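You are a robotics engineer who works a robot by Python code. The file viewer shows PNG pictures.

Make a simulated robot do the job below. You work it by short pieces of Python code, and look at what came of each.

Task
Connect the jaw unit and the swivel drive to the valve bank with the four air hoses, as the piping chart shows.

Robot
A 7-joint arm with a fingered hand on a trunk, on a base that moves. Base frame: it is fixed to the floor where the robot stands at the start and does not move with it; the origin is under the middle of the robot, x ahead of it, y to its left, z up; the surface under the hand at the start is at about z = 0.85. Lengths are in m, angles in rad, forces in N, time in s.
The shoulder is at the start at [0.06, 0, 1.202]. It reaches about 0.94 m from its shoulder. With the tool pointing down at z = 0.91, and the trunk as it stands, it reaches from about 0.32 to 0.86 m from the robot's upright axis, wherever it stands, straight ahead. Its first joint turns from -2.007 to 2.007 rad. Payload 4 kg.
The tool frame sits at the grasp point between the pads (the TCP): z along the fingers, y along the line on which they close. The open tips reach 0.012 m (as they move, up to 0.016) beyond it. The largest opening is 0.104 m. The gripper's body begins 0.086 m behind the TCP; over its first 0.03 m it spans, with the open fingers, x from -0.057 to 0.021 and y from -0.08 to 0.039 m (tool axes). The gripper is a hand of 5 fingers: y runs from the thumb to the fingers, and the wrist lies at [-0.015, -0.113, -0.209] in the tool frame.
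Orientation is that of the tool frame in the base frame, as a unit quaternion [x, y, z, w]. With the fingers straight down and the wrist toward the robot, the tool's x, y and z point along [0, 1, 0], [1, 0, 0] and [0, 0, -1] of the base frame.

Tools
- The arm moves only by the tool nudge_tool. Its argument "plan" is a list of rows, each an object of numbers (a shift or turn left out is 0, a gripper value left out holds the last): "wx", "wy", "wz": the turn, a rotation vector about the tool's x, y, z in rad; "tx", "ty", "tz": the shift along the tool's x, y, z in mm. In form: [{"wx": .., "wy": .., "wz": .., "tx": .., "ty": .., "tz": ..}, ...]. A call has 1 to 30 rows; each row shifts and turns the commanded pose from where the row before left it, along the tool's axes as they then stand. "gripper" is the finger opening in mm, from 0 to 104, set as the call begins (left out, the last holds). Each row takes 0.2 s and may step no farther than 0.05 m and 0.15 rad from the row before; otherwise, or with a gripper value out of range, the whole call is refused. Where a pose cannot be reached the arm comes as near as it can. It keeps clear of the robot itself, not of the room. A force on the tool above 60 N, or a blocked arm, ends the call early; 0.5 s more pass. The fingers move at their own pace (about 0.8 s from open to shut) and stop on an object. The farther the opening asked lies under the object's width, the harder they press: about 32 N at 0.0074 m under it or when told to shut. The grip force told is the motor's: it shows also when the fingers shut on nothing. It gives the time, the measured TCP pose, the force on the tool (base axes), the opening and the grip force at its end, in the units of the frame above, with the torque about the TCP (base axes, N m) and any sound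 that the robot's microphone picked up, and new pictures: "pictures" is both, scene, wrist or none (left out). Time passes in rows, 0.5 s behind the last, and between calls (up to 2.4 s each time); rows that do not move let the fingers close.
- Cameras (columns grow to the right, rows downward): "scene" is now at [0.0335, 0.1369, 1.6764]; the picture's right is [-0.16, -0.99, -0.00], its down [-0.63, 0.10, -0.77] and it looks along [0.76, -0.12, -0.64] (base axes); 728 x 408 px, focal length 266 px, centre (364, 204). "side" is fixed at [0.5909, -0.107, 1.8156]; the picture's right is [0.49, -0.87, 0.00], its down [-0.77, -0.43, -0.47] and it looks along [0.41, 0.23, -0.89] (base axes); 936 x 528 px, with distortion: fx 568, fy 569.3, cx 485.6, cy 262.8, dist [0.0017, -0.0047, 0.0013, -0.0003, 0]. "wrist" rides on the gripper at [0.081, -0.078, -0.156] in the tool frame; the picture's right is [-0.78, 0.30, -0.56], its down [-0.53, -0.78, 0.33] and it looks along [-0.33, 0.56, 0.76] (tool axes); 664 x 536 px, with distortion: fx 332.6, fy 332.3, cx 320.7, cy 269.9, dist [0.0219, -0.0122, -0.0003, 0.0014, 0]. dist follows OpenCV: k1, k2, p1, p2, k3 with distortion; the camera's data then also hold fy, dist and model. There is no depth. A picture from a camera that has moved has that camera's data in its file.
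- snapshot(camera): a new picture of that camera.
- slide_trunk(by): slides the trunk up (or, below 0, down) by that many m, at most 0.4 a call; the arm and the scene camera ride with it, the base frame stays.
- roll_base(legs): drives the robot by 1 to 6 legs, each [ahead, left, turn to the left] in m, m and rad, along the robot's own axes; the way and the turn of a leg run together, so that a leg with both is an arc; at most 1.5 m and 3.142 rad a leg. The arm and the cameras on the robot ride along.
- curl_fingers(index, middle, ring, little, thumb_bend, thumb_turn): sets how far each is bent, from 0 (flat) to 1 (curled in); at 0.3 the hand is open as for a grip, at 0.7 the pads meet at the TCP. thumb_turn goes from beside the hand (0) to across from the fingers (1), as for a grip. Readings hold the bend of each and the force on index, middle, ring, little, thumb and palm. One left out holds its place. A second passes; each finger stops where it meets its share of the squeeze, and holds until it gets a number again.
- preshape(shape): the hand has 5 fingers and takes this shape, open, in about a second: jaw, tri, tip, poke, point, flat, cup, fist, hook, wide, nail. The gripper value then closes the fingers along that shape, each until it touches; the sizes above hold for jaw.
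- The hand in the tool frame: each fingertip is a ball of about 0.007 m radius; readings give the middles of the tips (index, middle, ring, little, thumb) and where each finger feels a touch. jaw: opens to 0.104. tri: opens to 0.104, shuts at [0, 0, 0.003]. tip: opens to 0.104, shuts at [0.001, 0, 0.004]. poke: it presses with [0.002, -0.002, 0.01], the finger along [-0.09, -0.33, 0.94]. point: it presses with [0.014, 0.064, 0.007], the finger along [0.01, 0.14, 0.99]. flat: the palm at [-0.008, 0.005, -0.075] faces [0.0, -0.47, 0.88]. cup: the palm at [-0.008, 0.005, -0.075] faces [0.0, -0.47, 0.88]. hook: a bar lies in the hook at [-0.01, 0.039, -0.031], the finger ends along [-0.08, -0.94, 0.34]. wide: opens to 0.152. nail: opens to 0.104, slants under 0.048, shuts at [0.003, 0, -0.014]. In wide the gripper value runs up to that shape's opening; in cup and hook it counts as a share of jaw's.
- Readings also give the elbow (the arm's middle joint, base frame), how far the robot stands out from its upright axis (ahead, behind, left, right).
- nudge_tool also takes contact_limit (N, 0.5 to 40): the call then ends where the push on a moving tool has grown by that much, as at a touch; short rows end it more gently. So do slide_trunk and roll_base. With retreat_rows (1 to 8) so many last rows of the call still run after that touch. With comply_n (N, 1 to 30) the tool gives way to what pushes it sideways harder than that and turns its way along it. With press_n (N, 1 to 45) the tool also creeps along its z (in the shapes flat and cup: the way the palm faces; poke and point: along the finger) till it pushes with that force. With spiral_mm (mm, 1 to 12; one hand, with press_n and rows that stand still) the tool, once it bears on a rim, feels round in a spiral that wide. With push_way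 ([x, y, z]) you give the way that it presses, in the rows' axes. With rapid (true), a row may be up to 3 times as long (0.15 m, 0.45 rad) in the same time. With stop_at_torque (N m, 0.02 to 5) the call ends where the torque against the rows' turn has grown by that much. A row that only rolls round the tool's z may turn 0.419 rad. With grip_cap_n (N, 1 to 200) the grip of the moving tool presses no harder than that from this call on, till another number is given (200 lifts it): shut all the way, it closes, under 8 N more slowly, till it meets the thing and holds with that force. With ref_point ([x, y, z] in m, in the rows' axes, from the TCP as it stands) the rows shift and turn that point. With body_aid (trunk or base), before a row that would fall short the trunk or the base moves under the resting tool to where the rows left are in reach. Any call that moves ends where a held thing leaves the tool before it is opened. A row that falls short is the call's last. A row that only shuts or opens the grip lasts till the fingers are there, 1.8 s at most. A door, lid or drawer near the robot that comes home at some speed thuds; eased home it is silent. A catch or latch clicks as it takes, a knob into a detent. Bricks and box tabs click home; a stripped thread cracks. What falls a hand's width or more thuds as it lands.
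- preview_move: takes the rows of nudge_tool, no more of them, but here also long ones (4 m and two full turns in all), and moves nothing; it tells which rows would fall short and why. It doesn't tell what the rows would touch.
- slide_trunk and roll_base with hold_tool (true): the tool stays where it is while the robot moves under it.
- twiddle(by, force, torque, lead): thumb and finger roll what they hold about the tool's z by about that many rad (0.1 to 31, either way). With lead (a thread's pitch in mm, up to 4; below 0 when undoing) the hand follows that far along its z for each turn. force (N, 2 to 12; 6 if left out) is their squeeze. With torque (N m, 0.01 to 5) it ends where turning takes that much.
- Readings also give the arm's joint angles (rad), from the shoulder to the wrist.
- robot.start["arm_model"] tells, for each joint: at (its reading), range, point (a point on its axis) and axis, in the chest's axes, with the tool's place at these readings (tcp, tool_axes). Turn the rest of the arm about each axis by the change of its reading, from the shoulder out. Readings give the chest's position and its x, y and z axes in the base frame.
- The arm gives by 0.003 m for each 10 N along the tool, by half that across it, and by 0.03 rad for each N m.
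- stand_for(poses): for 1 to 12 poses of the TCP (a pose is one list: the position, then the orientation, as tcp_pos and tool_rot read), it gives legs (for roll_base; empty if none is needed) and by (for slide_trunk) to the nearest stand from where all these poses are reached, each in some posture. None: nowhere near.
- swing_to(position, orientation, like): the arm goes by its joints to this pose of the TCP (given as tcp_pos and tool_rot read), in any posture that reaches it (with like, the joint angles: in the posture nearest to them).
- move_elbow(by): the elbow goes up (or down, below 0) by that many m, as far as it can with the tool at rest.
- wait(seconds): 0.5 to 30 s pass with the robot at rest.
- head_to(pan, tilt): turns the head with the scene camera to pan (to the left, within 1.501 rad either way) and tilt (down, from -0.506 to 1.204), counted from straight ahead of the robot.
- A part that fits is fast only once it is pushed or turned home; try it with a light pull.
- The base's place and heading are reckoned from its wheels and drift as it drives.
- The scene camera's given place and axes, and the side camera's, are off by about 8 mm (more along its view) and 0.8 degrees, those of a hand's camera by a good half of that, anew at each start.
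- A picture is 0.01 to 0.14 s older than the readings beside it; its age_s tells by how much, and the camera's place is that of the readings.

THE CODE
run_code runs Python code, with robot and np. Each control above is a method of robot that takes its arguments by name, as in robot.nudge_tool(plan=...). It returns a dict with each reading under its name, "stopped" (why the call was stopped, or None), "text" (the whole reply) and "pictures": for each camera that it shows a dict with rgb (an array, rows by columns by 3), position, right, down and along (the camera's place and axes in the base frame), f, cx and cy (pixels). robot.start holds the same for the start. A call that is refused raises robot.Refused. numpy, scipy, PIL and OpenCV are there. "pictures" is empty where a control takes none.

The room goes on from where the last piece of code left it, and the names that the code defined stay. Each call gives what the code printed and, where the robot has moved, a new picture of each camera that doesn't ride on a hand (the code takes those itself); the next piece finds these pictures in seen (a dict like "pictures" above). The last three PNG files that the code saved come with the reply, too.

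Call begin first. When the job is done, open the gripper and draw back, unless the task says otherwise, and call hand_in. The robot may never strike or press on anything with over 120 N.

Request:
begin()

```text
The code runs in /workdir/runs/start0.
t: 0.0
tcp_pos: [0.4256, -0.2229, 0.9687]
tool_rot: [0.707, 0.707, 0.0, 0.001]
ft_force: [-0.7, 1.1, 0.0]
wrist_torque: [0.0, 0.02, 0.0]
gripper_width: 0.1034
grasp_force: 0.0
shape: jaw
bend: [0.3, 0.3, 0.3, 0.3, 0.3, 0.97]
finger forces: [0.0, 0.1, 0.0, 0.0, 0.0, 0.0]
fingertips: [[0.0065, 0.0577, 0.0037], [-0.0109, 0.0598, 0.0037], [-0.0283, 0.0587, -0.0001], [-0.0428, 0.0571, -0.0187], [-0.0002, -0.0587, 0.0018]]
joint angles: [1.306, 0.698, 0.644, 2.107, -1.566, -0.084, 0.709]
elbow: [0.1185, -0.2169, 1.4688]
trunk travel left (down, up): [-0.782, 0.208]
robot x, y, heading: [0.0003, -0.0005, -0.001]
stands out: [0.502, 0.276, 0.276, 0.298]
chest position: [0.0017, -0.0012, 1.2024]
chest axes: [[1.0, 0.0, -0.0008], [0.0, 1.0, 0.0005], [0.0008, -0.0005, 1.0]]
head pan, tilt: [-0.162, 0.693]
at 0 s; pictures: scene, side
```

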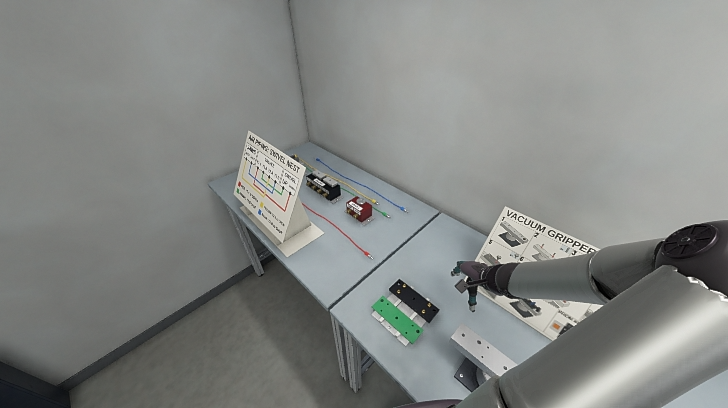

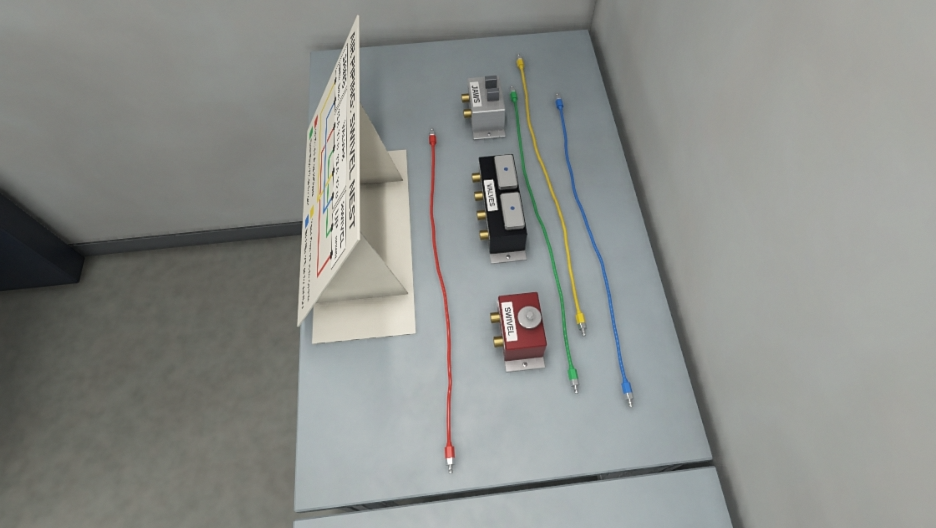

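```python
import numpy as np, cv2, os
from PIL import Image
print(os.getcwd(), os.listdir('.'))
s=robot.start
for k,v in s.items():
    if k=='pictures':
        for c,p in v.items():
            print(c,{kk:(vv if kk!='rgb' else vv.shape) for kk,vv in p.items()})
    else: print(k,v)
im=Image.fromarray(s['pictures']['scene']['rgb']).crop((200,110,460,290)).resize((1300,900),Image.LANCZOS); im.save('a.png')
im=Image.fromarray(s['pictures']['side']['rgb']).crop((280,0,720,528)).resize((1100,1320),Image.LANCZOS); im.save('b.png')
```

```text
/workdir/runs/start0 ['now.json', '.link', '.new', '.mark', '.shown', 'printed.txt', 'pics']
stopped None
text t: 0.0
tcp_pos: [0.4256, -0.2229, 0.9687]
tool_rot: [0.707, 0.707, 0.0, 0.001]
ft_force: [-0.7, 1.1, 0.0]
wrist_torque: [0.0, 0.02, 0.0]
gripper_width: 0.1034
grasp_force: 0.0
shape: jaw
bend: [0.3, 0.3, 0.3, 0.3, 0.3, 0.97]
finger forces: [0.0, 0.1, 0.0, 0.0, 0.0, 0.0]
fingertips: [[0.0065, 0.0577, 0.0037], [-0.0109, 0.0598, 0.0037], [-0.0283, 0.0587, -0.0001], [-0.0428, 0.0571, -0.0187], [-0.0002, -0.0587, 0.0018]]
joint angles: [1.306, 0.698, 0.644, 2.107, -1.566, -0.084, 0.709]
elbow: [0.1185, -0.2169, 1.4688]
trunk travel left (down, up): [-0.782, 0.208]
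robot x, y, heading: [0.0003, -0.0005, -0.001]
stands out: [0.502, 0.276, 0.276, 0.298]
chest position: [0.0017, -0.0012, 1.2024]
chest axes: [[1.0, 0.0, -0.0008], [0.0, 1.0, 0.0005], [0.0008, -0.0005, 1.0]]
head pan, tilt: [-0.162, 0.693]
t 0.0
tcp_pos [0.4256, -0.2229, 0.9687]
tool_rot [0.707, 0.707, 0.0, 0.001]
ft_force [-0.7, 1.1, 0.0]
wrist_torque [0.0, 0.02, 0.0]
gripper_width 0.1034
grasp_force 0.0
shape jaw
bend [0.3, 0.3, 0.3, 0.3, 0.3, 0.97]
finger forces [0.0, 0.1, 0.0, 0.0, 0.0, 0.0]
fingertips [[0.0065, 0.0577, 0.0037], [-0.0109, 0.0598, 0.0037], [-0.0283, 0.0587, -0.0001], [-0.0428, 0.0571, -0.0187], [-0.0002, -0.0587, 0.0018]]
joint angles [1.306, 0.698, 0.644, 2.107, -1.566, -0.084, 0.709]
elbow [0.1185, -0.2169, 1.4688]
trunk travel left (down, up) [-0.782, 0.208]
robot x, y, heading [0.0003, -0.0005, -0.001]
stands out [0.502, 0.276, 0.276, 0.298]
chest position [0.0017, -0.0012, 1.2024]
chest axes [[1.0, 0.0, -0.0008], [0.0, 1.0, 0.0005], [0.0008, -0.0005, 1.0]]
head pan, tilt [-0.162, 0.693]
scene {'position': array([0.0335, 0.1369, 1.6764]), 'right': array([-1.614e-01, -9.869e-01, -4.000e-04]), 'down': array([-0.6306,  0.1035, -0.7692]), 'along': array([ 0.7591, -0.1239, -0.639 ]), 'f': 265.6, 'cx': 364.0, 'cy': 204.0, 'age_s': 0.026, 'rgb': (408, 728, 3)}
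wrist {'position': array([ 0.349 , -0.142 ,  1.1245]), 'right': array([ 0.295 , -0.7745,  0.5595]), 'down': array([-0.7768, -0.5354, -0.3317]), 'along': array([ 0.5565, -0.3368, -0.7596]), 'f': 332.6, 'cx': 320.7, 'cy': 269.9, 'fy': 332.3, 'dist': array([ 0.0219, -0.0122, -0.0003,  0.0014,  0.    ]), 'model': 'radial', 'age_s': 0.024, 'rgb': (536, 664, 3)}
side {'position': array([ 0.5909, -0.107 ,  1.8156]), 'right': array([ 0.4867, -0.8736,  0.    ]), 'down': array([-0.7734, -0.4309, -0.465 ]), 'along': array([ 0.4062,  0.2263, -0.8853]), 'f': 568.0, 'cx': 485.6, 'cy': 262.8, 'fy': 569.3, 'dist': array([ 0.0017, -0.0047,  0.0013, -0.0003,  0.    ]), 'model': 'radial', 'age_s': 0.077, 'rgb': (528, 936, 3)}
arm_model {'at': [1.30586, 0.69796, 0.6442, 2.10714, -1.56504, -0.08308, 0.70895], 'range': [[-1.95477, 1.95477], [-0.31416, 2.70526], [-2.56563, 2.56563], [0.03491, 2.6529], [-2.86234, 2.86234], [-2.00713, 2.00713], [-3.00197, 3.00197]], 'point': [[0.0591, 0.0006, -0.0998], [0.059, 0.0006, 0.0002], [0.0766, -0.0645, 0.0807], [0.1177, -0.2163, 0.2685], [0.1794, -0.2226, 0.1752], [0.3105, -0.2361, -0.023], [0.3527, -0.2363, -0.0788]], 'axis': [[0.0008, -0.0005, -1.0], [0.9651, 0.2618, 0.0006], [0.1676, -0.6198, 0.7666], [0.6509, 0.6536, 0.3861], [0.5508, -0.0566, -0.8327], [-0.5188, 0.7584, -0.3946], [0.6031, -0.0025, -0.7977]], 'slides': [False, False, False, False, False, False, False], 'tcp': [0.4243, -0.2217, -0.232], 'tool_axes': [[0.0007, 1.0, -0.0027], [1.0, -0.0007, 0.0016], [0.0016, -0.0027, -1.0]]}
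at 0 s; pictures: a.png, b.png
```

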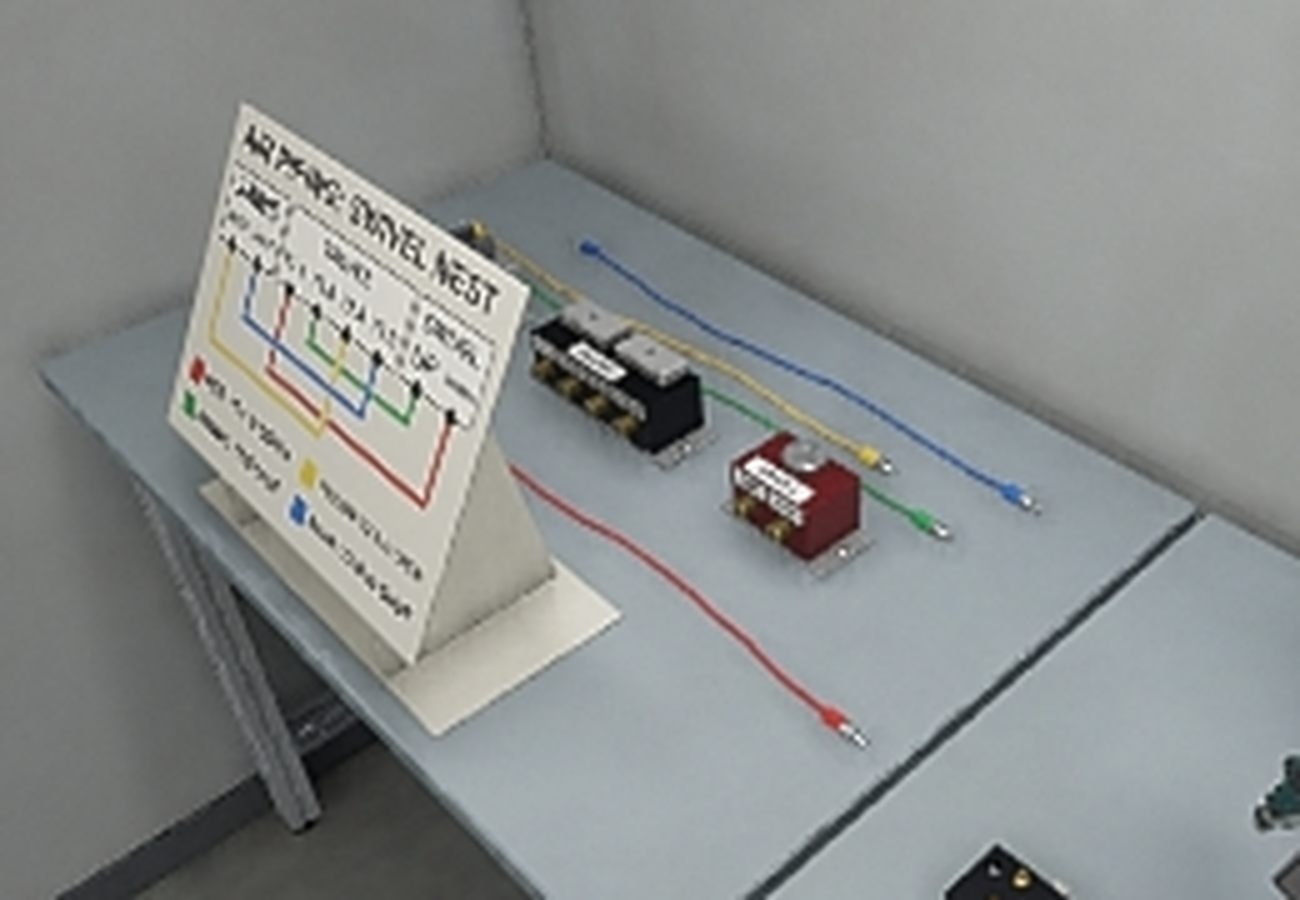

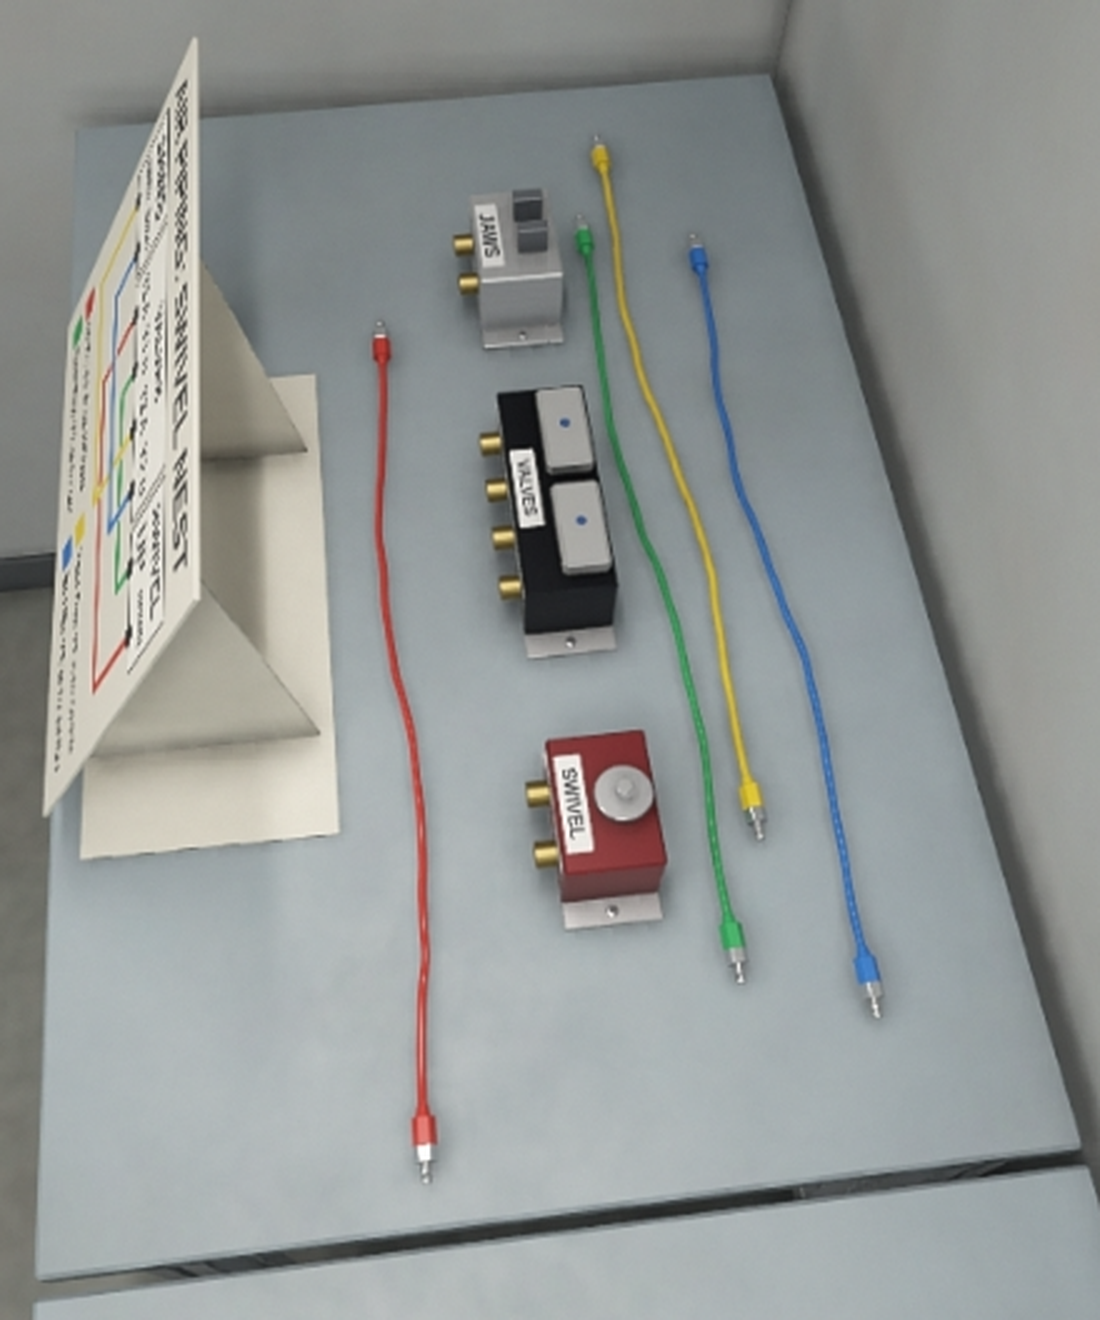

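```python
from scipy.spatial.transform import Rotation as Rot
np.set_printoptions(precision=4,suppress=True,linewidth=150)
def Kof(p): return np.array([[p['f'],0,p['cx']],[0,p.get('fy',p['f']),p['cy']],[0,0,1.]])
def Rof(p): 
    R=np.array([p['right'],p['down'],p['along']]).T
    u,s_,vt=np.linalg.svd(R); return u@vt
def ray(p,u,v):
    n=cv2.undistortPoints(np.array([[[u,v]]],float),Kof(p),np.array(p.get('dist',np.zeros(5)),float))[0,0]
    d=Rof(p)@np.array([n[0],n[1],1.]); return np.array(p['position'],float),d/np.linalg.norm(d)
def onz(p,u,v,z=0.85):
    o,d=ray(p,u,v); return o+d*(z-o[2])/d[2]
def proj(p,X):
    X=np.atleast_2d(np.array(X,float)); c=(X-p['position'])@Rof(p)
    uv,_=cv2.projectPoints(c,np.zeros(3),np.zeros(3),Kof(p),np.array(p.get('dist',np.zeros(5)),float)); return uv[:,0]
def tri(obs):
    A=np.zeros((3,3));b=np.zeros(3);rs=[]
    for p,u,v in obs:
        o,d=ray(p,u,v);M=np.eye(3)-np.outer(d,d);A+=M;b+=M@o;rs.append((o,M))
    X=np.linalg.solve(A,b); return X,[round(float(np.linalg.norm(M@(X-o))),4) for o,M in rs]
S0=s['pictures']['side'];C0=s['pictures']['scene']
def sb(x,y): return (280+x/2.5-0.3,y/2.5-0.3)
def ca(x,y): return (200+x/5-0.4,110+y/5-0.4)
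for n,a,b in [('redtip',(427,1183),(868,745)),('greentip',(740,982),(950,538)),('bluetip',(877,1017),(1040,512)),('yeltip',(760,838),(897,472)),('bluefar',(698,260),(590,246)),('chartTR',(198,598),(528,288)),('chartTL',(195,38),(243,102)),('chartBR',(45,815),(412,662)),('baseBR',(338,833),(621,615)),('baseFR',(81,858),(438,736)),('tblFL',(77,130),(40,370)),('tblBL',(770,75),(548,157)),('tblBR',(1080,1147),(1200,510)),('swscrew',(612,911),(843,551)),('vscrew',(570,642),(685,448)),('swp2',(537,854),(772,535))]:
    print(n,tri([(S0,*sb(*a)),(C0,*ca(*b))]),onz(S0,*sb(*a)))
```

```text
redtip (array([ 0.6721, -0.0002,  0.8623]), [0.0029, 0.0029]) [0.6743 0.004  0.85  ]
greentip (array([ 0.8845, -0.1177,  0.8676]), [0.0009, 0.0009]) [ 0.8903 -0.117   0.85  ]
bluetip (array([ 0.9081, -0.208 ,  0.8654]), [0.0016, 0.0016]) [ 0.9139 -0.2082  0.85  ]
yeltip (array([ 0.9836, -0.0882,  0.868 ]), [0.0024, 0.0024]) [ 0.9922 -0.0856  0.85  ]
bluefar (array([1.4458, 0.1853, 0.8741]), [0.0005, 0.0005]) [1.4673 0.1922 0.85  ]
chartTR (array([0.8274, 0.2082, 1.1966]), [0.0011, 0.0011]) [0.9591 0.3829 0.85  ]
chartTL (array([1.1667, 0.4489, 1.1967]), [0.0014, 0.0014]) [1.4877 0.7575 0.85  ]
chartBR (array([0.7404, 0.3296, 0.9402]), [0.0004, 0.0004]) [0.7559 0.3751 0.85  ]
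baseBR (array([0.8451, 0.1789, 0.8582]), [0.0005, 0.0005]) [0.8475 0.1819 0.85  ]
baseFR (array([0.7408, 0.3278, 0.8549]), [0.0021, 0.0021]) [0.7423 0.3322 0.85  ]
tblFL (array([1.329 , 0.7829, 0.8458]), [0.0018, 0.0018]) [1.327  0.7815 0.85  ]
tblBL (array([1.7026, 0.2322, 0.8656]), [0.003, 0.003]) [1.7183 0.2347 0.85  ]
tblBR (array([ 0.8962, -0.3574,  0.8571]), [0.0038, 0.0038]) [ 0.9    -0.3557  0.85  ]
swscrew (array([ 0.8871, -0.02  ,  0.8642]), [0.0014, 0.0014]) [ 0.8922 -0.0173  0.85  ]
vscrew (array([1.0611, 0.1062, 0.8608]), [0.0006, 0.0006]) [1.0667 0.1092 0.85  ]
swp2 (array([0.8904, 0.042 , 0.8895]), [0.0005, 0.0005]) [0.9034 0.0489 0.85  ]
at 0 s; pictures: none, as the robot has not moved
```

```python
pics={}
for n,(pa,ti) in {'l':(1.2,0.8),'m':(0.3,1.1),'r':(-1.2,1.0)}.items():
    r=robot.head_to(pan=pa,tilt=ti); pics[n]=r['pictures']['scene']
    Image.fromarray(pics[n]['rgb']).resize((1456,816),Image.LANCZOS).save(n+'.png')
print(onz(S0,*sb(38,1278)), onz(C0,330,312), onz(C0,415,400))
```

```text
[0.5082 0.1876 0.85  ] [0.488  0.1755 0.85  ] [ 0.2135 -0.0254  0.85  ]
at 6 s; pictures: scene, side, l.png, m.png, r.png
```

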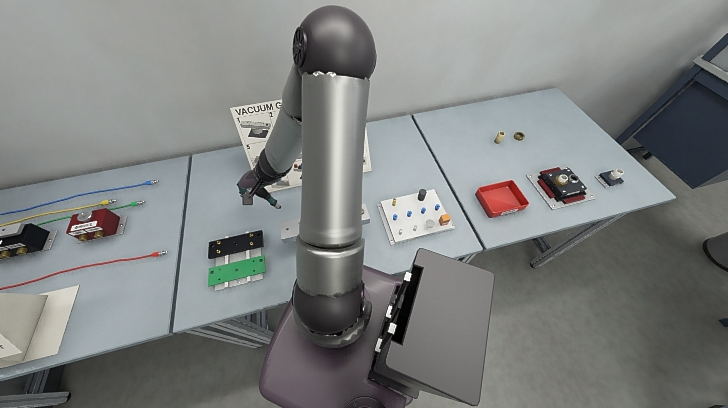

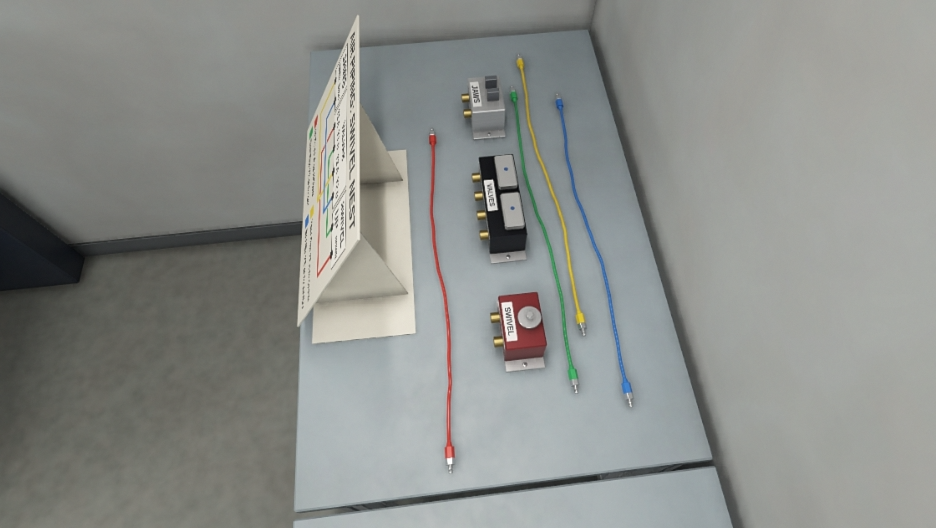

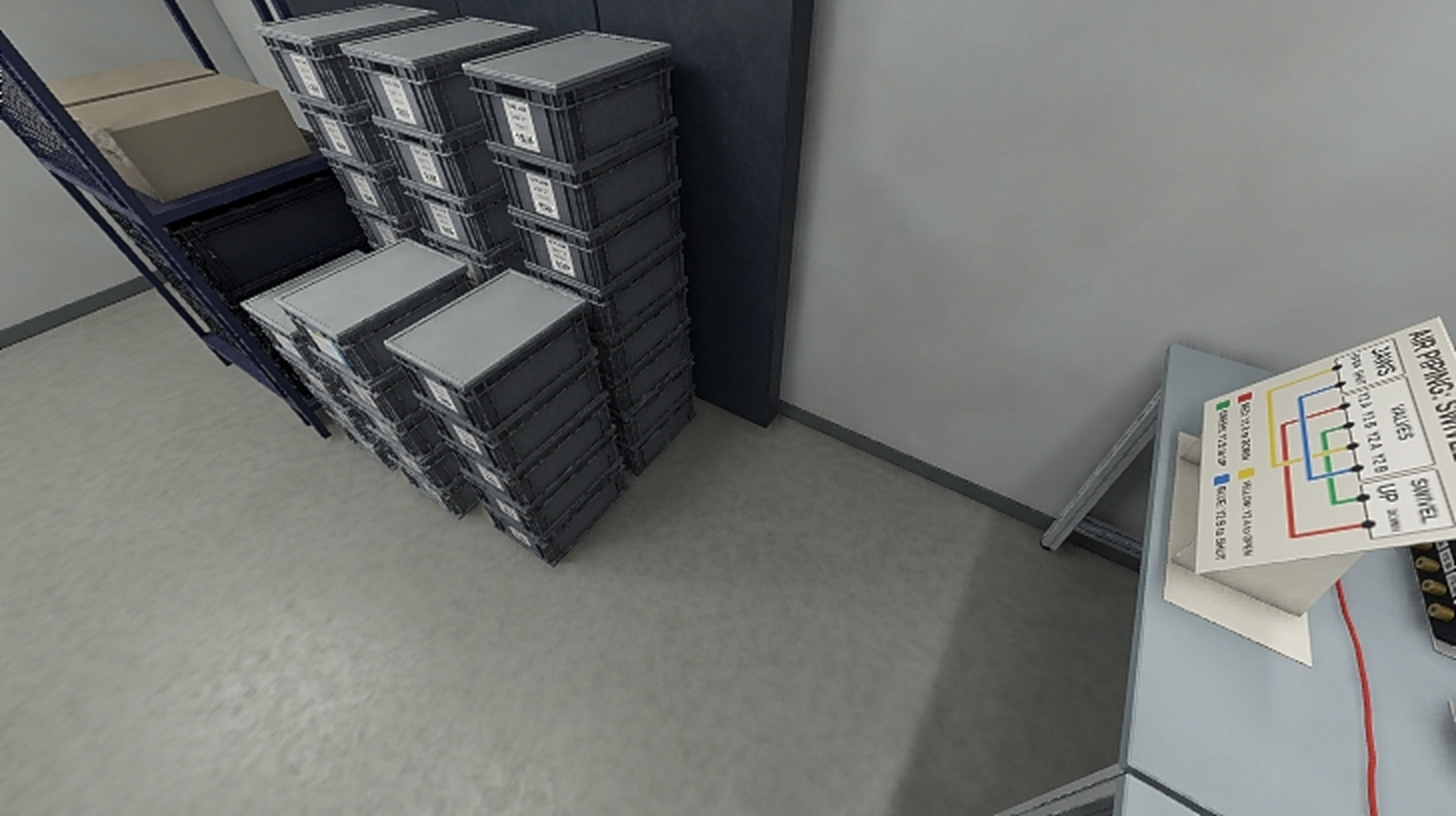

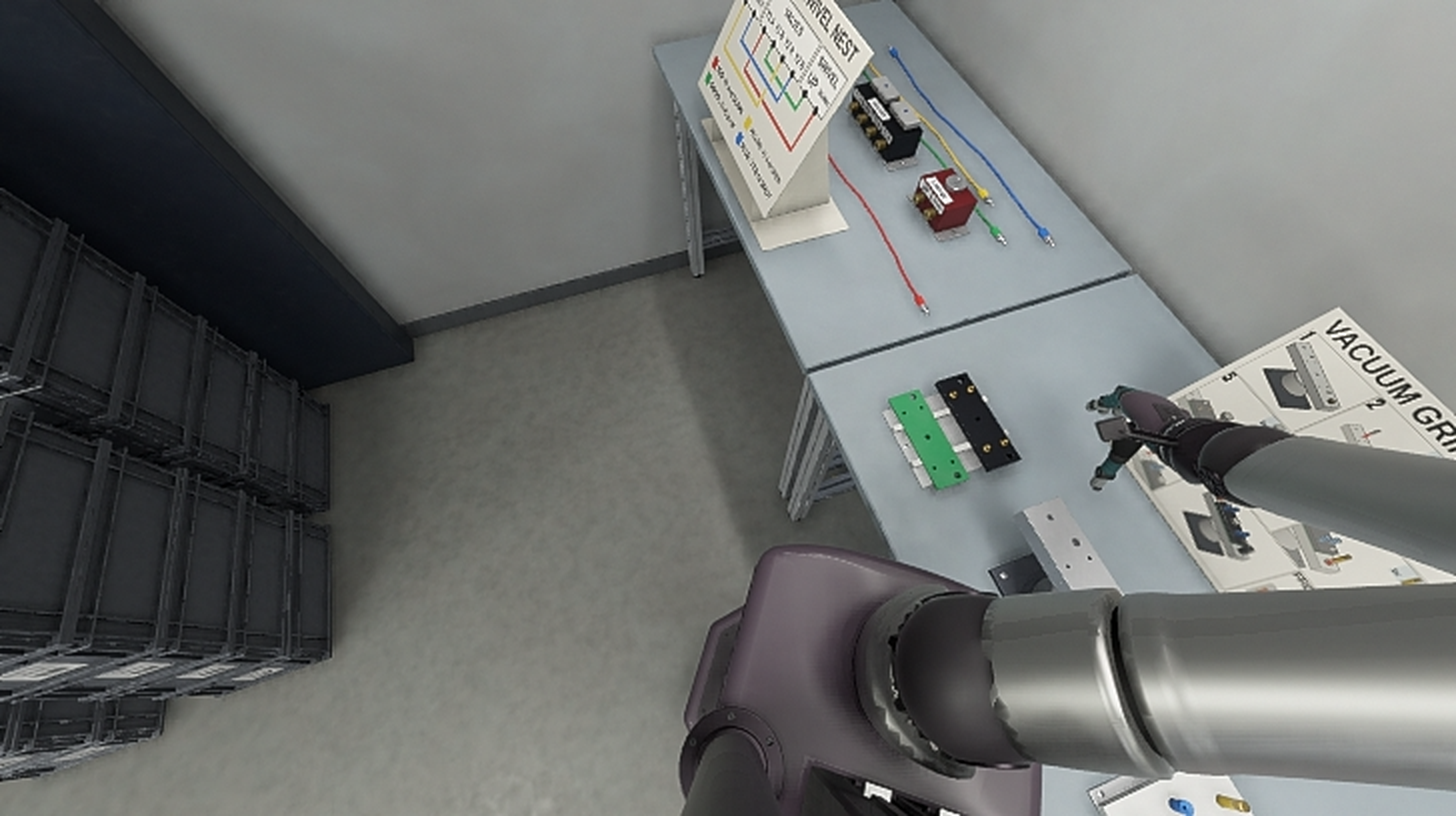

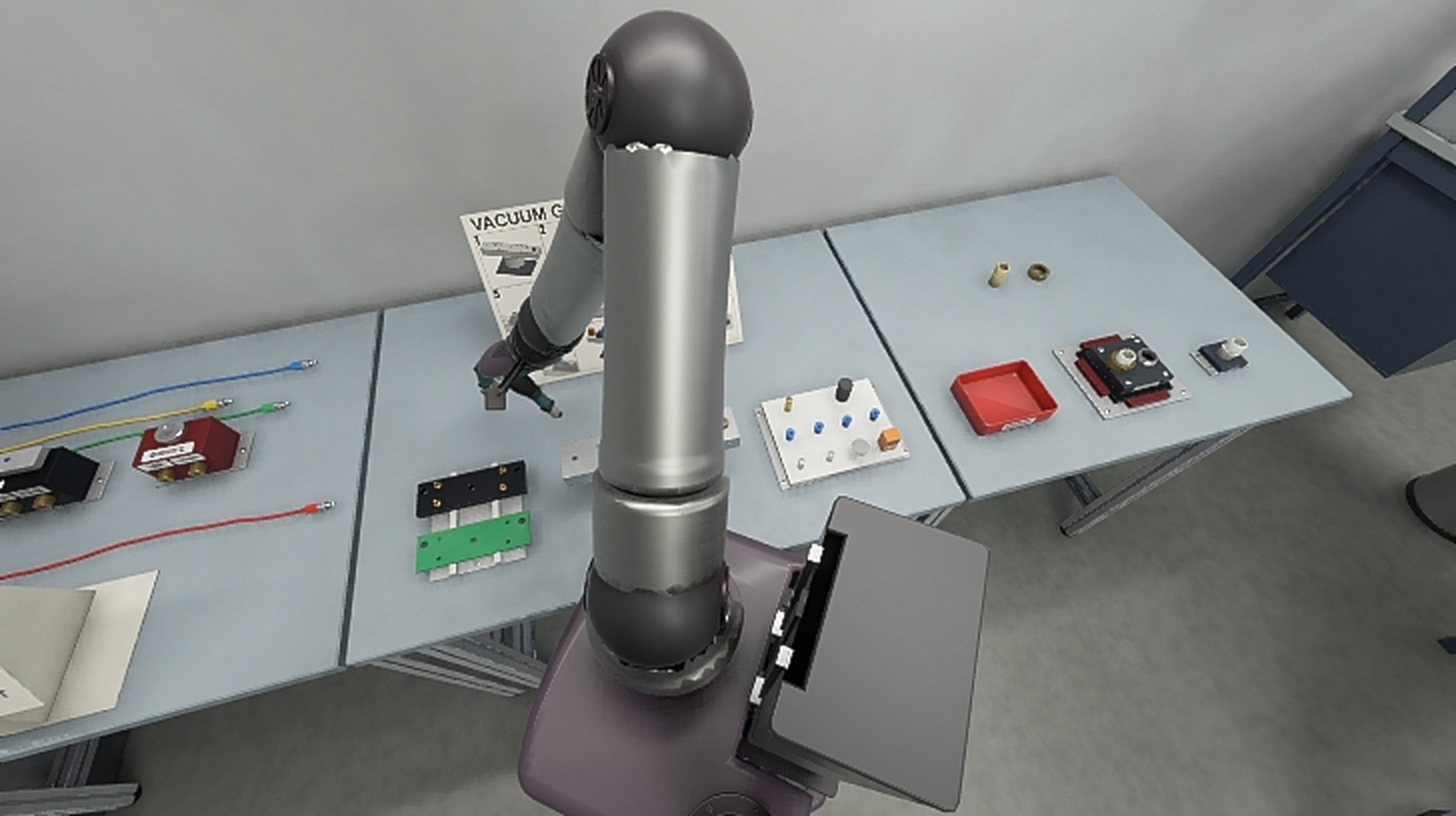

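```python
TH=np.radians(-54.0)
RT=Rot.from_euler('z',TH).as_matrix()   # T frame -> base
def toT(p): return np.asarray(p)@RT
def frT(p): return np.asarray(p)@RT.T
for n,k,uv in [('crate','l',(555,565)),('crate2','l',(635,472)),('crate3','l',(462,515)),('door','l',(768,428)),('wall','l',(790,415)),('legfar','l',(1047,547)),('leg1','m',(795,520)),('leg2','m',(783,497)),('legfar','m',(697,277)),('leg3','r',(1065,535)),('leg3','r',(130,805))]:
    print(n,toT(onz(pics[k],uv[0]/2,uv[1]/2,0)))
for n,xy in dict(redfar=(380,340),greenfar=(584,235),yelfar=(600,155),bluefar=(698,255),rednear=(425,1130),greennear=(733,935),yelnear=(750,797),bluenear=(866,968)).items():
    print(n,toT(onz(S0,*sb(*xy),0.868)))
for n,xy in dict(j1=(454,244),j2=(459,283),v1=(480,443),v2=(486,490),v3=(493,538),v4=(500,587),s1=(527,794),s2=(535,854)).items():
    print(n,toT(onz(S0,*sb(*xy),0.89)))
r=robot.slide_trunk(by=0.2); print(r['text'])
```

```text
crate [-1.176   0.5343  0.    ]
crate2 [-1.2014  0.9876  0.    ]
crate3 [-1.6079  0.4926  0.    ]
door [-0.8782  1.4711  0.    ]
wall [-0.8358  1.5883 -0.    ]
legfar [0.218  1.5114 0.    ]
leg1 [0.2056 0.4589 0.    ]
leg2 [0.1974 0.5405 0.    ]
legfar [0.2063 1.4926 0.    ]
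leg3 [ 0.1935 -1.1679  0.    ]
leg3 [0.1823 1.4938 0.    ]
redfar [0.4158 1.2269 0.868 ]
greenfar [0.606  1.3248 0.868 ]
yelfar [0.6348 1.4212 0.868 ]
bluefar [0.7029 1.2893 0.868 ]
rednear [0.3955 0.5774 0.868 ]
greennear [0.616  0.6795 0.868 ]
yelnear [0.6474 0.7775 0.868 ]
bluenear [0.701  0.6463 0.868 ]
j1 [0.4882 1.3069 0.89  ]
j2 [0.488  1.2621 0.89  ]
v1 [0.4877 1.0934 0.89  ]
v2 [0.4875 1.0479 0.89  ]
v3 [0.4879 1.0031 0.89  ]
v4 [0.4882 0.959  0.89  ]
s1 [0.4877 0.79   0.89  ]
s2 [0.4877 0.7455 0.89  ]
t: 8.4
tcp_pos: [0.4263, -0.2233, 1.1688]
tool_rot: [0.707, 0.707, -0.001, 0.0]
ft_force: [-0.6, -0.3, 0.3]
wrist_torque: [0.01, 0.0, 0.0]
gripper_width: 0.1034
grasp_force: 0.1
shape: jaw
bend: [0.3, 0.3, 0.3, 0.3, 0.3, 0.97]
finger forces: [0.0, 0.1, 0.0, 0.0, 0.0, 0.1]
fingertips: [[0.0065, 0.0577, 0.0037], [-0.0109, 0.0598, 0.0037], [-0.0283, 0.0587, -0.0001], [-0.0428, 0.0571, -0.0187], [-0.0002, -0.0587, 0.0018]]
joint angles: [1.307, 0.7, 0.646, 2.105, -1.607, -0.08, 0.749]
elbow: [0.1188, -0.2171, 1.6673]
trunk travel left (down, up): [-0.982, 0.008]
robot x, y, heading: [0.0003, -0.0005, -0.001]
stands out: [0.502, 0.276, 0.276, 0.299]
chest position: [0.0014, -0.0023, 1.4023]
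chest axes: [[1.0, 0.0, -0.0007], [0.0, 1.0, 0.0007], [0.0007, -0.0007, 1.0]]
head pan, tilt: [-1.203, 1.0]
at 8 s; pictures: scene, side
```

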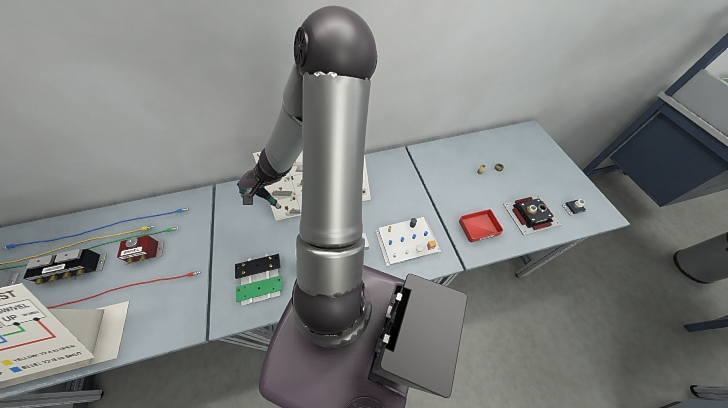

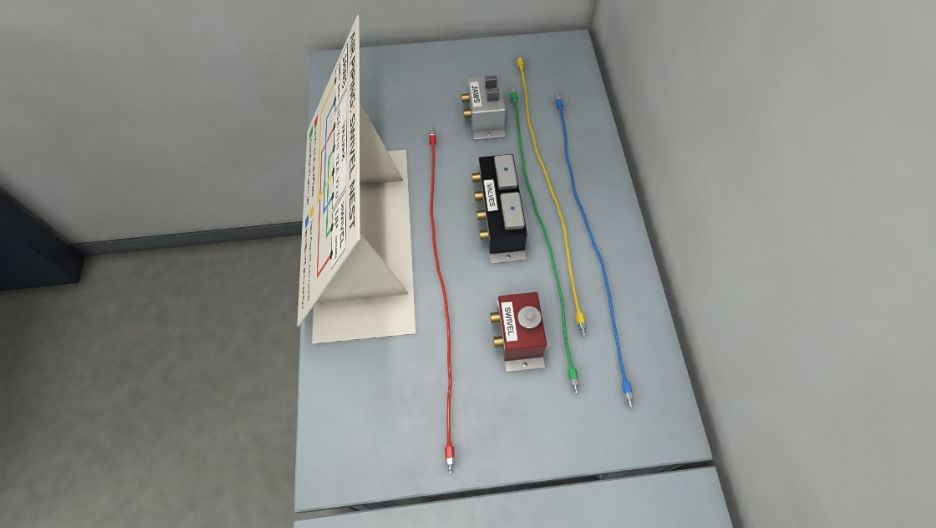

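```python
last=r
def pose(r=None):
    r=r or last
    return toT(np.array(r['tcp_pos'])), RT.T@Rot.from_quat(r['tool_rot']).as_matrix()
def rows_to(p0,R0,p1,R1,step=0.03,astep=0.1,nmin=1):
    p1=np.array(p1,float)
    rv=Rot.from_matrix(R0.T@R1).as_rotvec()
    n=max(nmin,int(np.ceil(np.linalg.norm(p1-p0)/step-1e-9)),int(np.ceil(np.linalg.norm(rv)/astep-1e-9)))
    rows=[];R=R0.copy()
    for i in range(n):
        t=R.T@((p1-p0)/n)*1000; w=rv/n
        rows.append(dict(tx=float(t[0]),ty=float(t[1]),tz=float(t[2]),wx=float(w[0]),wy=float(w[1]),wz=float(w[2])))
        R=R@Rot.from_rotvec(w).as_matrix()
    return rows
def brief(r=None):
    r=r or last
    p,R=pose(r)
    print('t',r['t'],'p',p,'x',R[:,0].round(3),'z',R[:,2].round(3),'F',toT(r['ft_force']).round(1),'w',r['gripper_width'],'g',r['grasp_force'],'stop',r['stopped'])
    print('   q',r['joint angles'],'elb',toT(r['elbow']).round(3),'ff',r['finger forces'])
    known=('t:','tcp_pos','tool_rot','ft_force','wrist_torque','gripper_width','grasp_force','shape','bend','finger forces','fingertips','joint angles','elbow','trunk travel','robot x','stands out','chest','head pan')
    for l in r['text'].split('\n'):
        if not l.startswith(known): print('   !',l)
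def nud(rows,**kw):
    global last
    last=robot.nudge_tool(plan=rows,**kw); return last
def goto(p1,R1=None,step=0.03,astep=0.1,nmin=1,quiet=False,**kw):
    p0,R0=pose()
    if R1 is None: R1=R0
    rows=rows_to(p0,R0,p1,R1,step,astep,nmin)
    while rows:
        nud(rows[:30],**kw); rows=rows[30:]
        if last['stopped']: break
    if not quiet: brief()
    return last
def Rdown(yaw):
    # yaw (deg): direction of tool x in the T frame; z straight down
    a=np.radians(yaw); x=np.array([np.cos(a),np.sin(a),0]); z=np.array([0,0,-1.]); return np.array([x,np.cross(z,x),z]).T
def base():
    b=last['robot x, y, heading']; q=toT([b[0],b[1],0]); return np.array([q[0],q[1],b[2]-TH])
def drive(pts,**kw):
    global last
    b=base(); legs=[]
    for x,y in pts:
        d=np.array([x,y])-b[:2]; c,s_=np.cos(b[2]),np.sin(b[2])
        legs.append([float(c*d[0]+s_*d[1]),float(-s_*d[0]+c*d[1]),0.]); b[:2]=[x,y]
    last=robot.roll_base(legs=legs,**kw); print('base',base()); brief(); return last
p,R=pose(); goto(p+[0,0,0.2])
drive([(-0.3,0.0)])
last=robot.roll_base(legs=[[0,0,float(TH-last['robot x, y, heading'][2])]]); print(base()); brief()
last=robot.head_to(pan=0.3,tilt=0.8)
```

```text
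t 10.8 p [0.4324 0.215  1.3701] x [-0.809  0.588 -0.001] z [ 0.002  0.    -1.   ] F [ 1.   0.2 -0.8] w 0.1039 g 0.0 stop None
   q [0.838, 0.119, 0.089, 1.96, -2.456, -0.682, 1.93] elb [0.078 0.054 1.751] ff [0.1, 0.1, 0.1, 0.1, 0.0, 0.0]
   ! joints allow a turn about the tool's z of: [0.349, -5.236]
base [-0.2923 -0.0018  0.9315]
t 13.3 p [0.141  0.2078 1.3701] x [-0.806  0.592 -0.001] z [ 0.002  0.    -1.   ] F [-0.1 -0.4  0. ] w 0.1039 g 0.1 stop None
   q [0.838, 0.117, 0.089, 1.96, -2.454, -0.684, 1.929] elb [-0.214  0.049  1.749] ff [0.0, 0.0, 0.0, 0.0, 0.0, 0.0]
[-0.2881 -0.001   0.0035]
t 16.2 p [ 0.1361 -0.2263  1.3686] x [ 0.004  1.    -0.003] z [ 0.001 -0.003 -1.   ] F [-0.3  0.6 -0.4] w 0.1039 g 0.0 stop None
   q [0.84, 0.117, 0.089, 1.96, -2.454, -0.684, 1.929] elb [-0.205 -0.034  1.75 ] ff [0.0, 0.0, 0.0, 0.0, 0.0, 0.0]
at 18 s; pictures: scene, side
```

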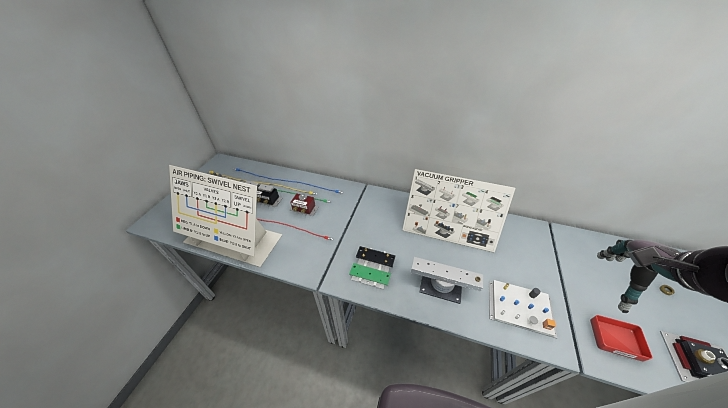

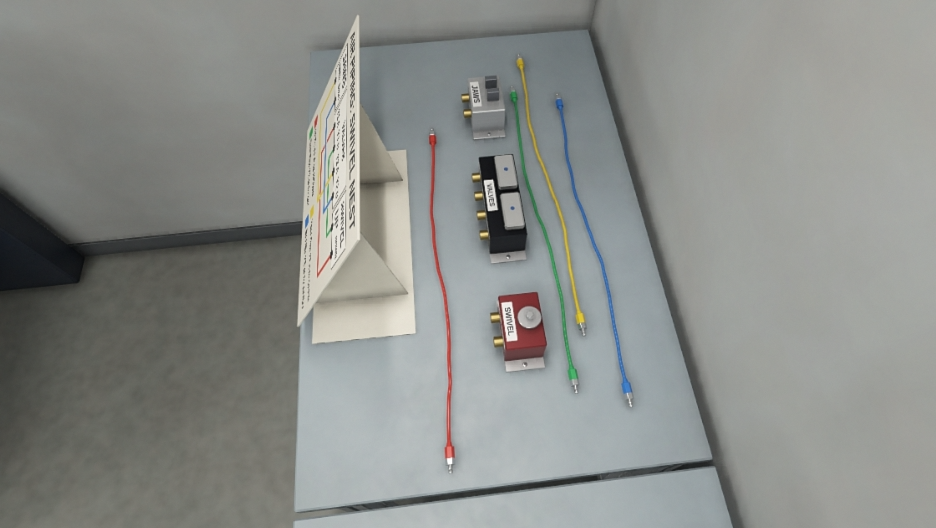

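```python
drive([(-0.29,0.9)])
last=robot.head_to(pan=0.0,tilt=0.75)
P=last['pictures']['scene']
def crop(P,box,k,name):
    rgb=P['rgb'] if isinstance(P,dict) else P
    im=Image.fromarray(rgb).crop(box); im=im.resize((int(im.width*k),int(im.height*k)),Image.LANCZOS); im.save(name); return im
crop(P,(240,130,490,300),5,'a.png')
w=robot.snapshot(camera='wrist'); print(w.keys()); Image.fromarray(w['pictures']['wrist']['rgb']).save('b.png')
```

```text
base [-0.2865  0.8807  0.0025]
t 23.1 p [0.1415 0.659  1.369 ] x [-0.     1.    -0.002] z [-0.001 -0.002 -1.   ] F [ 0.2 -0.3  0.5] w 0.1039 g 0.1 stop None
   q [0.84, 0.117, 0.089, 1.96, -2.454, -0.684, 1.929] elb [-0.2    0.852  1.747] ff [0.1, 0.0, 0.1, 0.0, 0.1, 0.0]
dict_keys(['stopped', 'text', 'taken', 'pictures'])
at 24 s; pictures: scene, side, a.png, b.png
```

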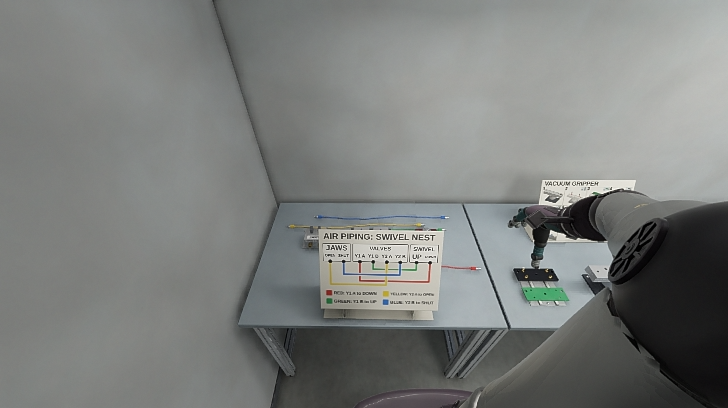

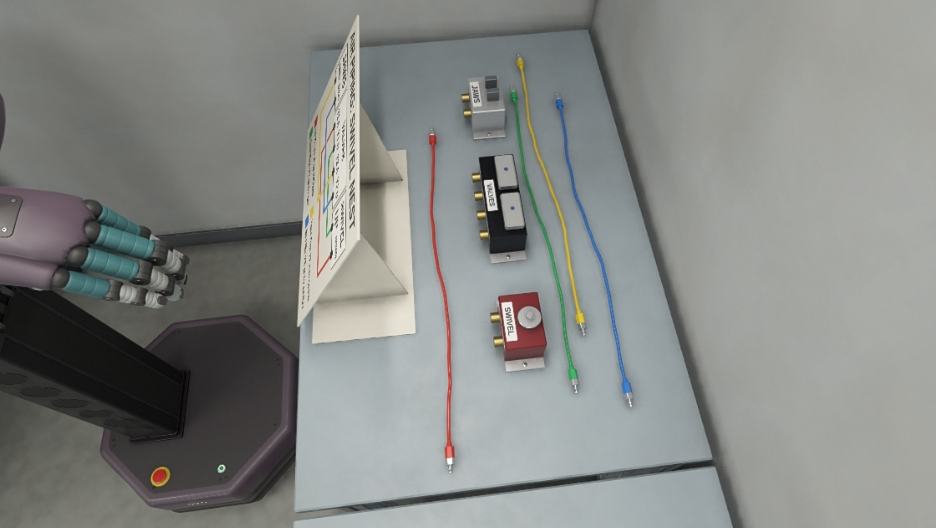

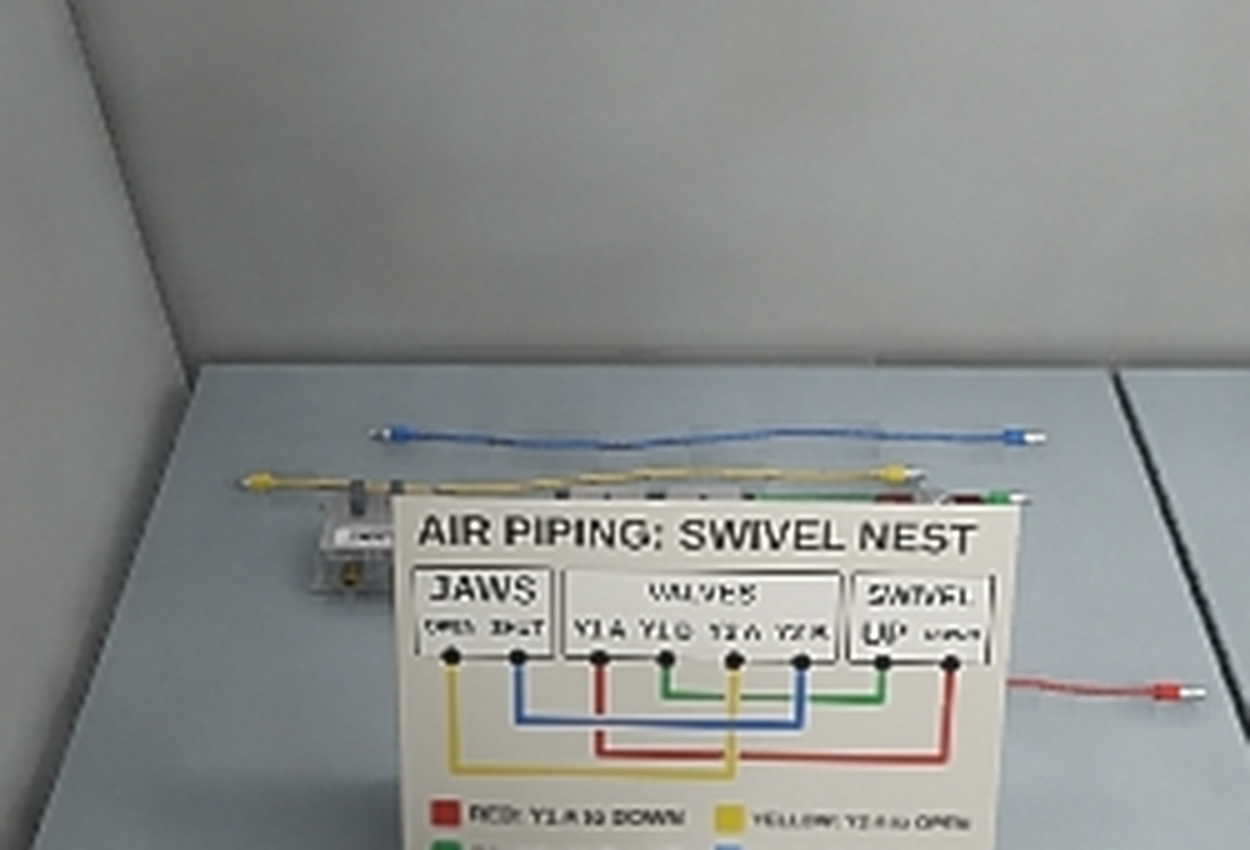

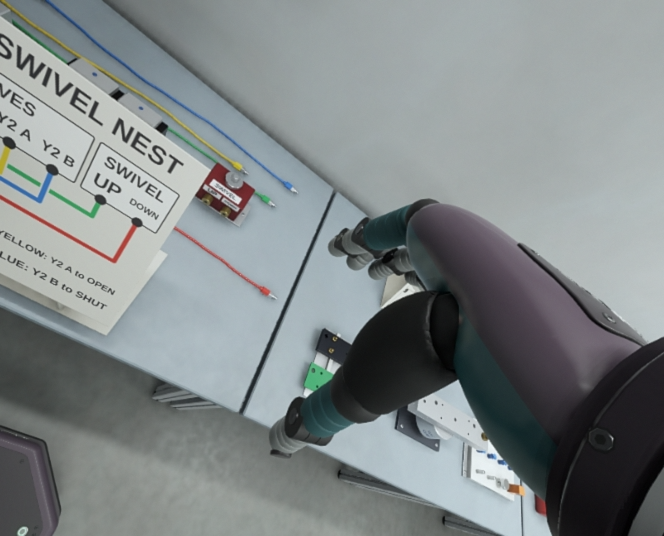

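```python
def snap(c='wrist'):
    return robot.snapshot(camera=c)['pictures'][c]
goto([0.1,0.95,1.35])
W=snap(); crop(W,(0,0,664,536),1.6,'a.png')
ims=[]
for sh in ['tri','tip','nail']:
    last=robot.preshape(shape=sh)
    for g in [30,12]:
        nud([{}]*3,gripper=g); print(sh,g,last['gripper_width'],last['bend'],last['fingertips'])
    ims.append(snap()['rgb'][150:536,200:600])
Image.fromarray(np.hstack(ims)).save('b.png')
```

```text
t 30.1 p [0.1009 0.9482 1.3526] x [-0.002  1.    -0.003] z [ 0.001 -0.003 -1.   ] F [ 0.5 -0.2  0.3] w 0.1039 g 0.0 stop None
   q [-1.621, 1.121, -2.112, 2.349, -1.745, -1.189, 2.183] elb [-0.24   1.198  1.552] ff [0.1, 0.1, 0.1, 0.1, 0.0, 0.0]
   ! joints allow a turn about the tool's z of: [0.698, -5.061]
tri 30 0.0317 [0.59, 0.59, 0.95, 0.96, 0.58, 1.0] [[0.008, 0.0221, 0.0042], [-0.0085, 0.0223, 0.0045], [-0.0249, -0.0069, -0.0546], [-0.0365, -0.0083, -0.0622], [0.0002, -0.023, 0.0033]]
tri 12 0.0095 [0.65, 0.66, 0.95, 0.96, 0.67, 1.0] [[0.0086, 0.013, 0.0037], [-0.0089, 0.0133, 0.0042], [-0.0249, -0.0069, -0.0546], [-0.0365, -0.0083, -0.0622], [0.0006, -0.0131, 0.003]]
tip 30 0.0311 [0.59, 0.93, 0.95, 0.96, 0.58, 1.0] [[-0.0003, 0.0206, 0.0036], [-0.0088, -0.0039, -0.0471], [-0.0249, -0.0069, -0.0546], [-0.0358, -0.0077, -0.0609], [0.0001, -0.0225, 0.0034]]
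tip 12 0.0115 [0.65, 0.93, 0.95, 0.96, 0.66, 1.0] [[0.0012, 0.0126, 0.0038], [-0.0088, -0.0039, -0.0471], [-0.0248, -0.0069, -0.056], [-0.0358, -0.0087, -0.0622], [0.0009, -0.0141, 0.0028]]
nail 30 0.0301 [0.7, 0.93, 0.95, 0.96, 0.5, 1.0] [[0.0019, 0.0218, -0.0121], [-0.0088, -0.0039, -0.0471], [-0.0255, -0.0063, -0.0547], [-0.0358, -0.0087, -0.0622], [0.0013, -0.0233, -0.0148]]
nail 12 0.0108 [0.73, 0.93, 0.95, 0.96, 0.5, 1.0] [[0.0035, 0.0125, -0.0129], [-0.0088, -0.0039, -0.0471], [-0.0255, -0.0063, -0.0547], [-0.0369, -0.0079, -0.0607], [0.0024, -0.0145, -0.0148]]
at 44 s; pictures: scene, side, a.png, b.png
```

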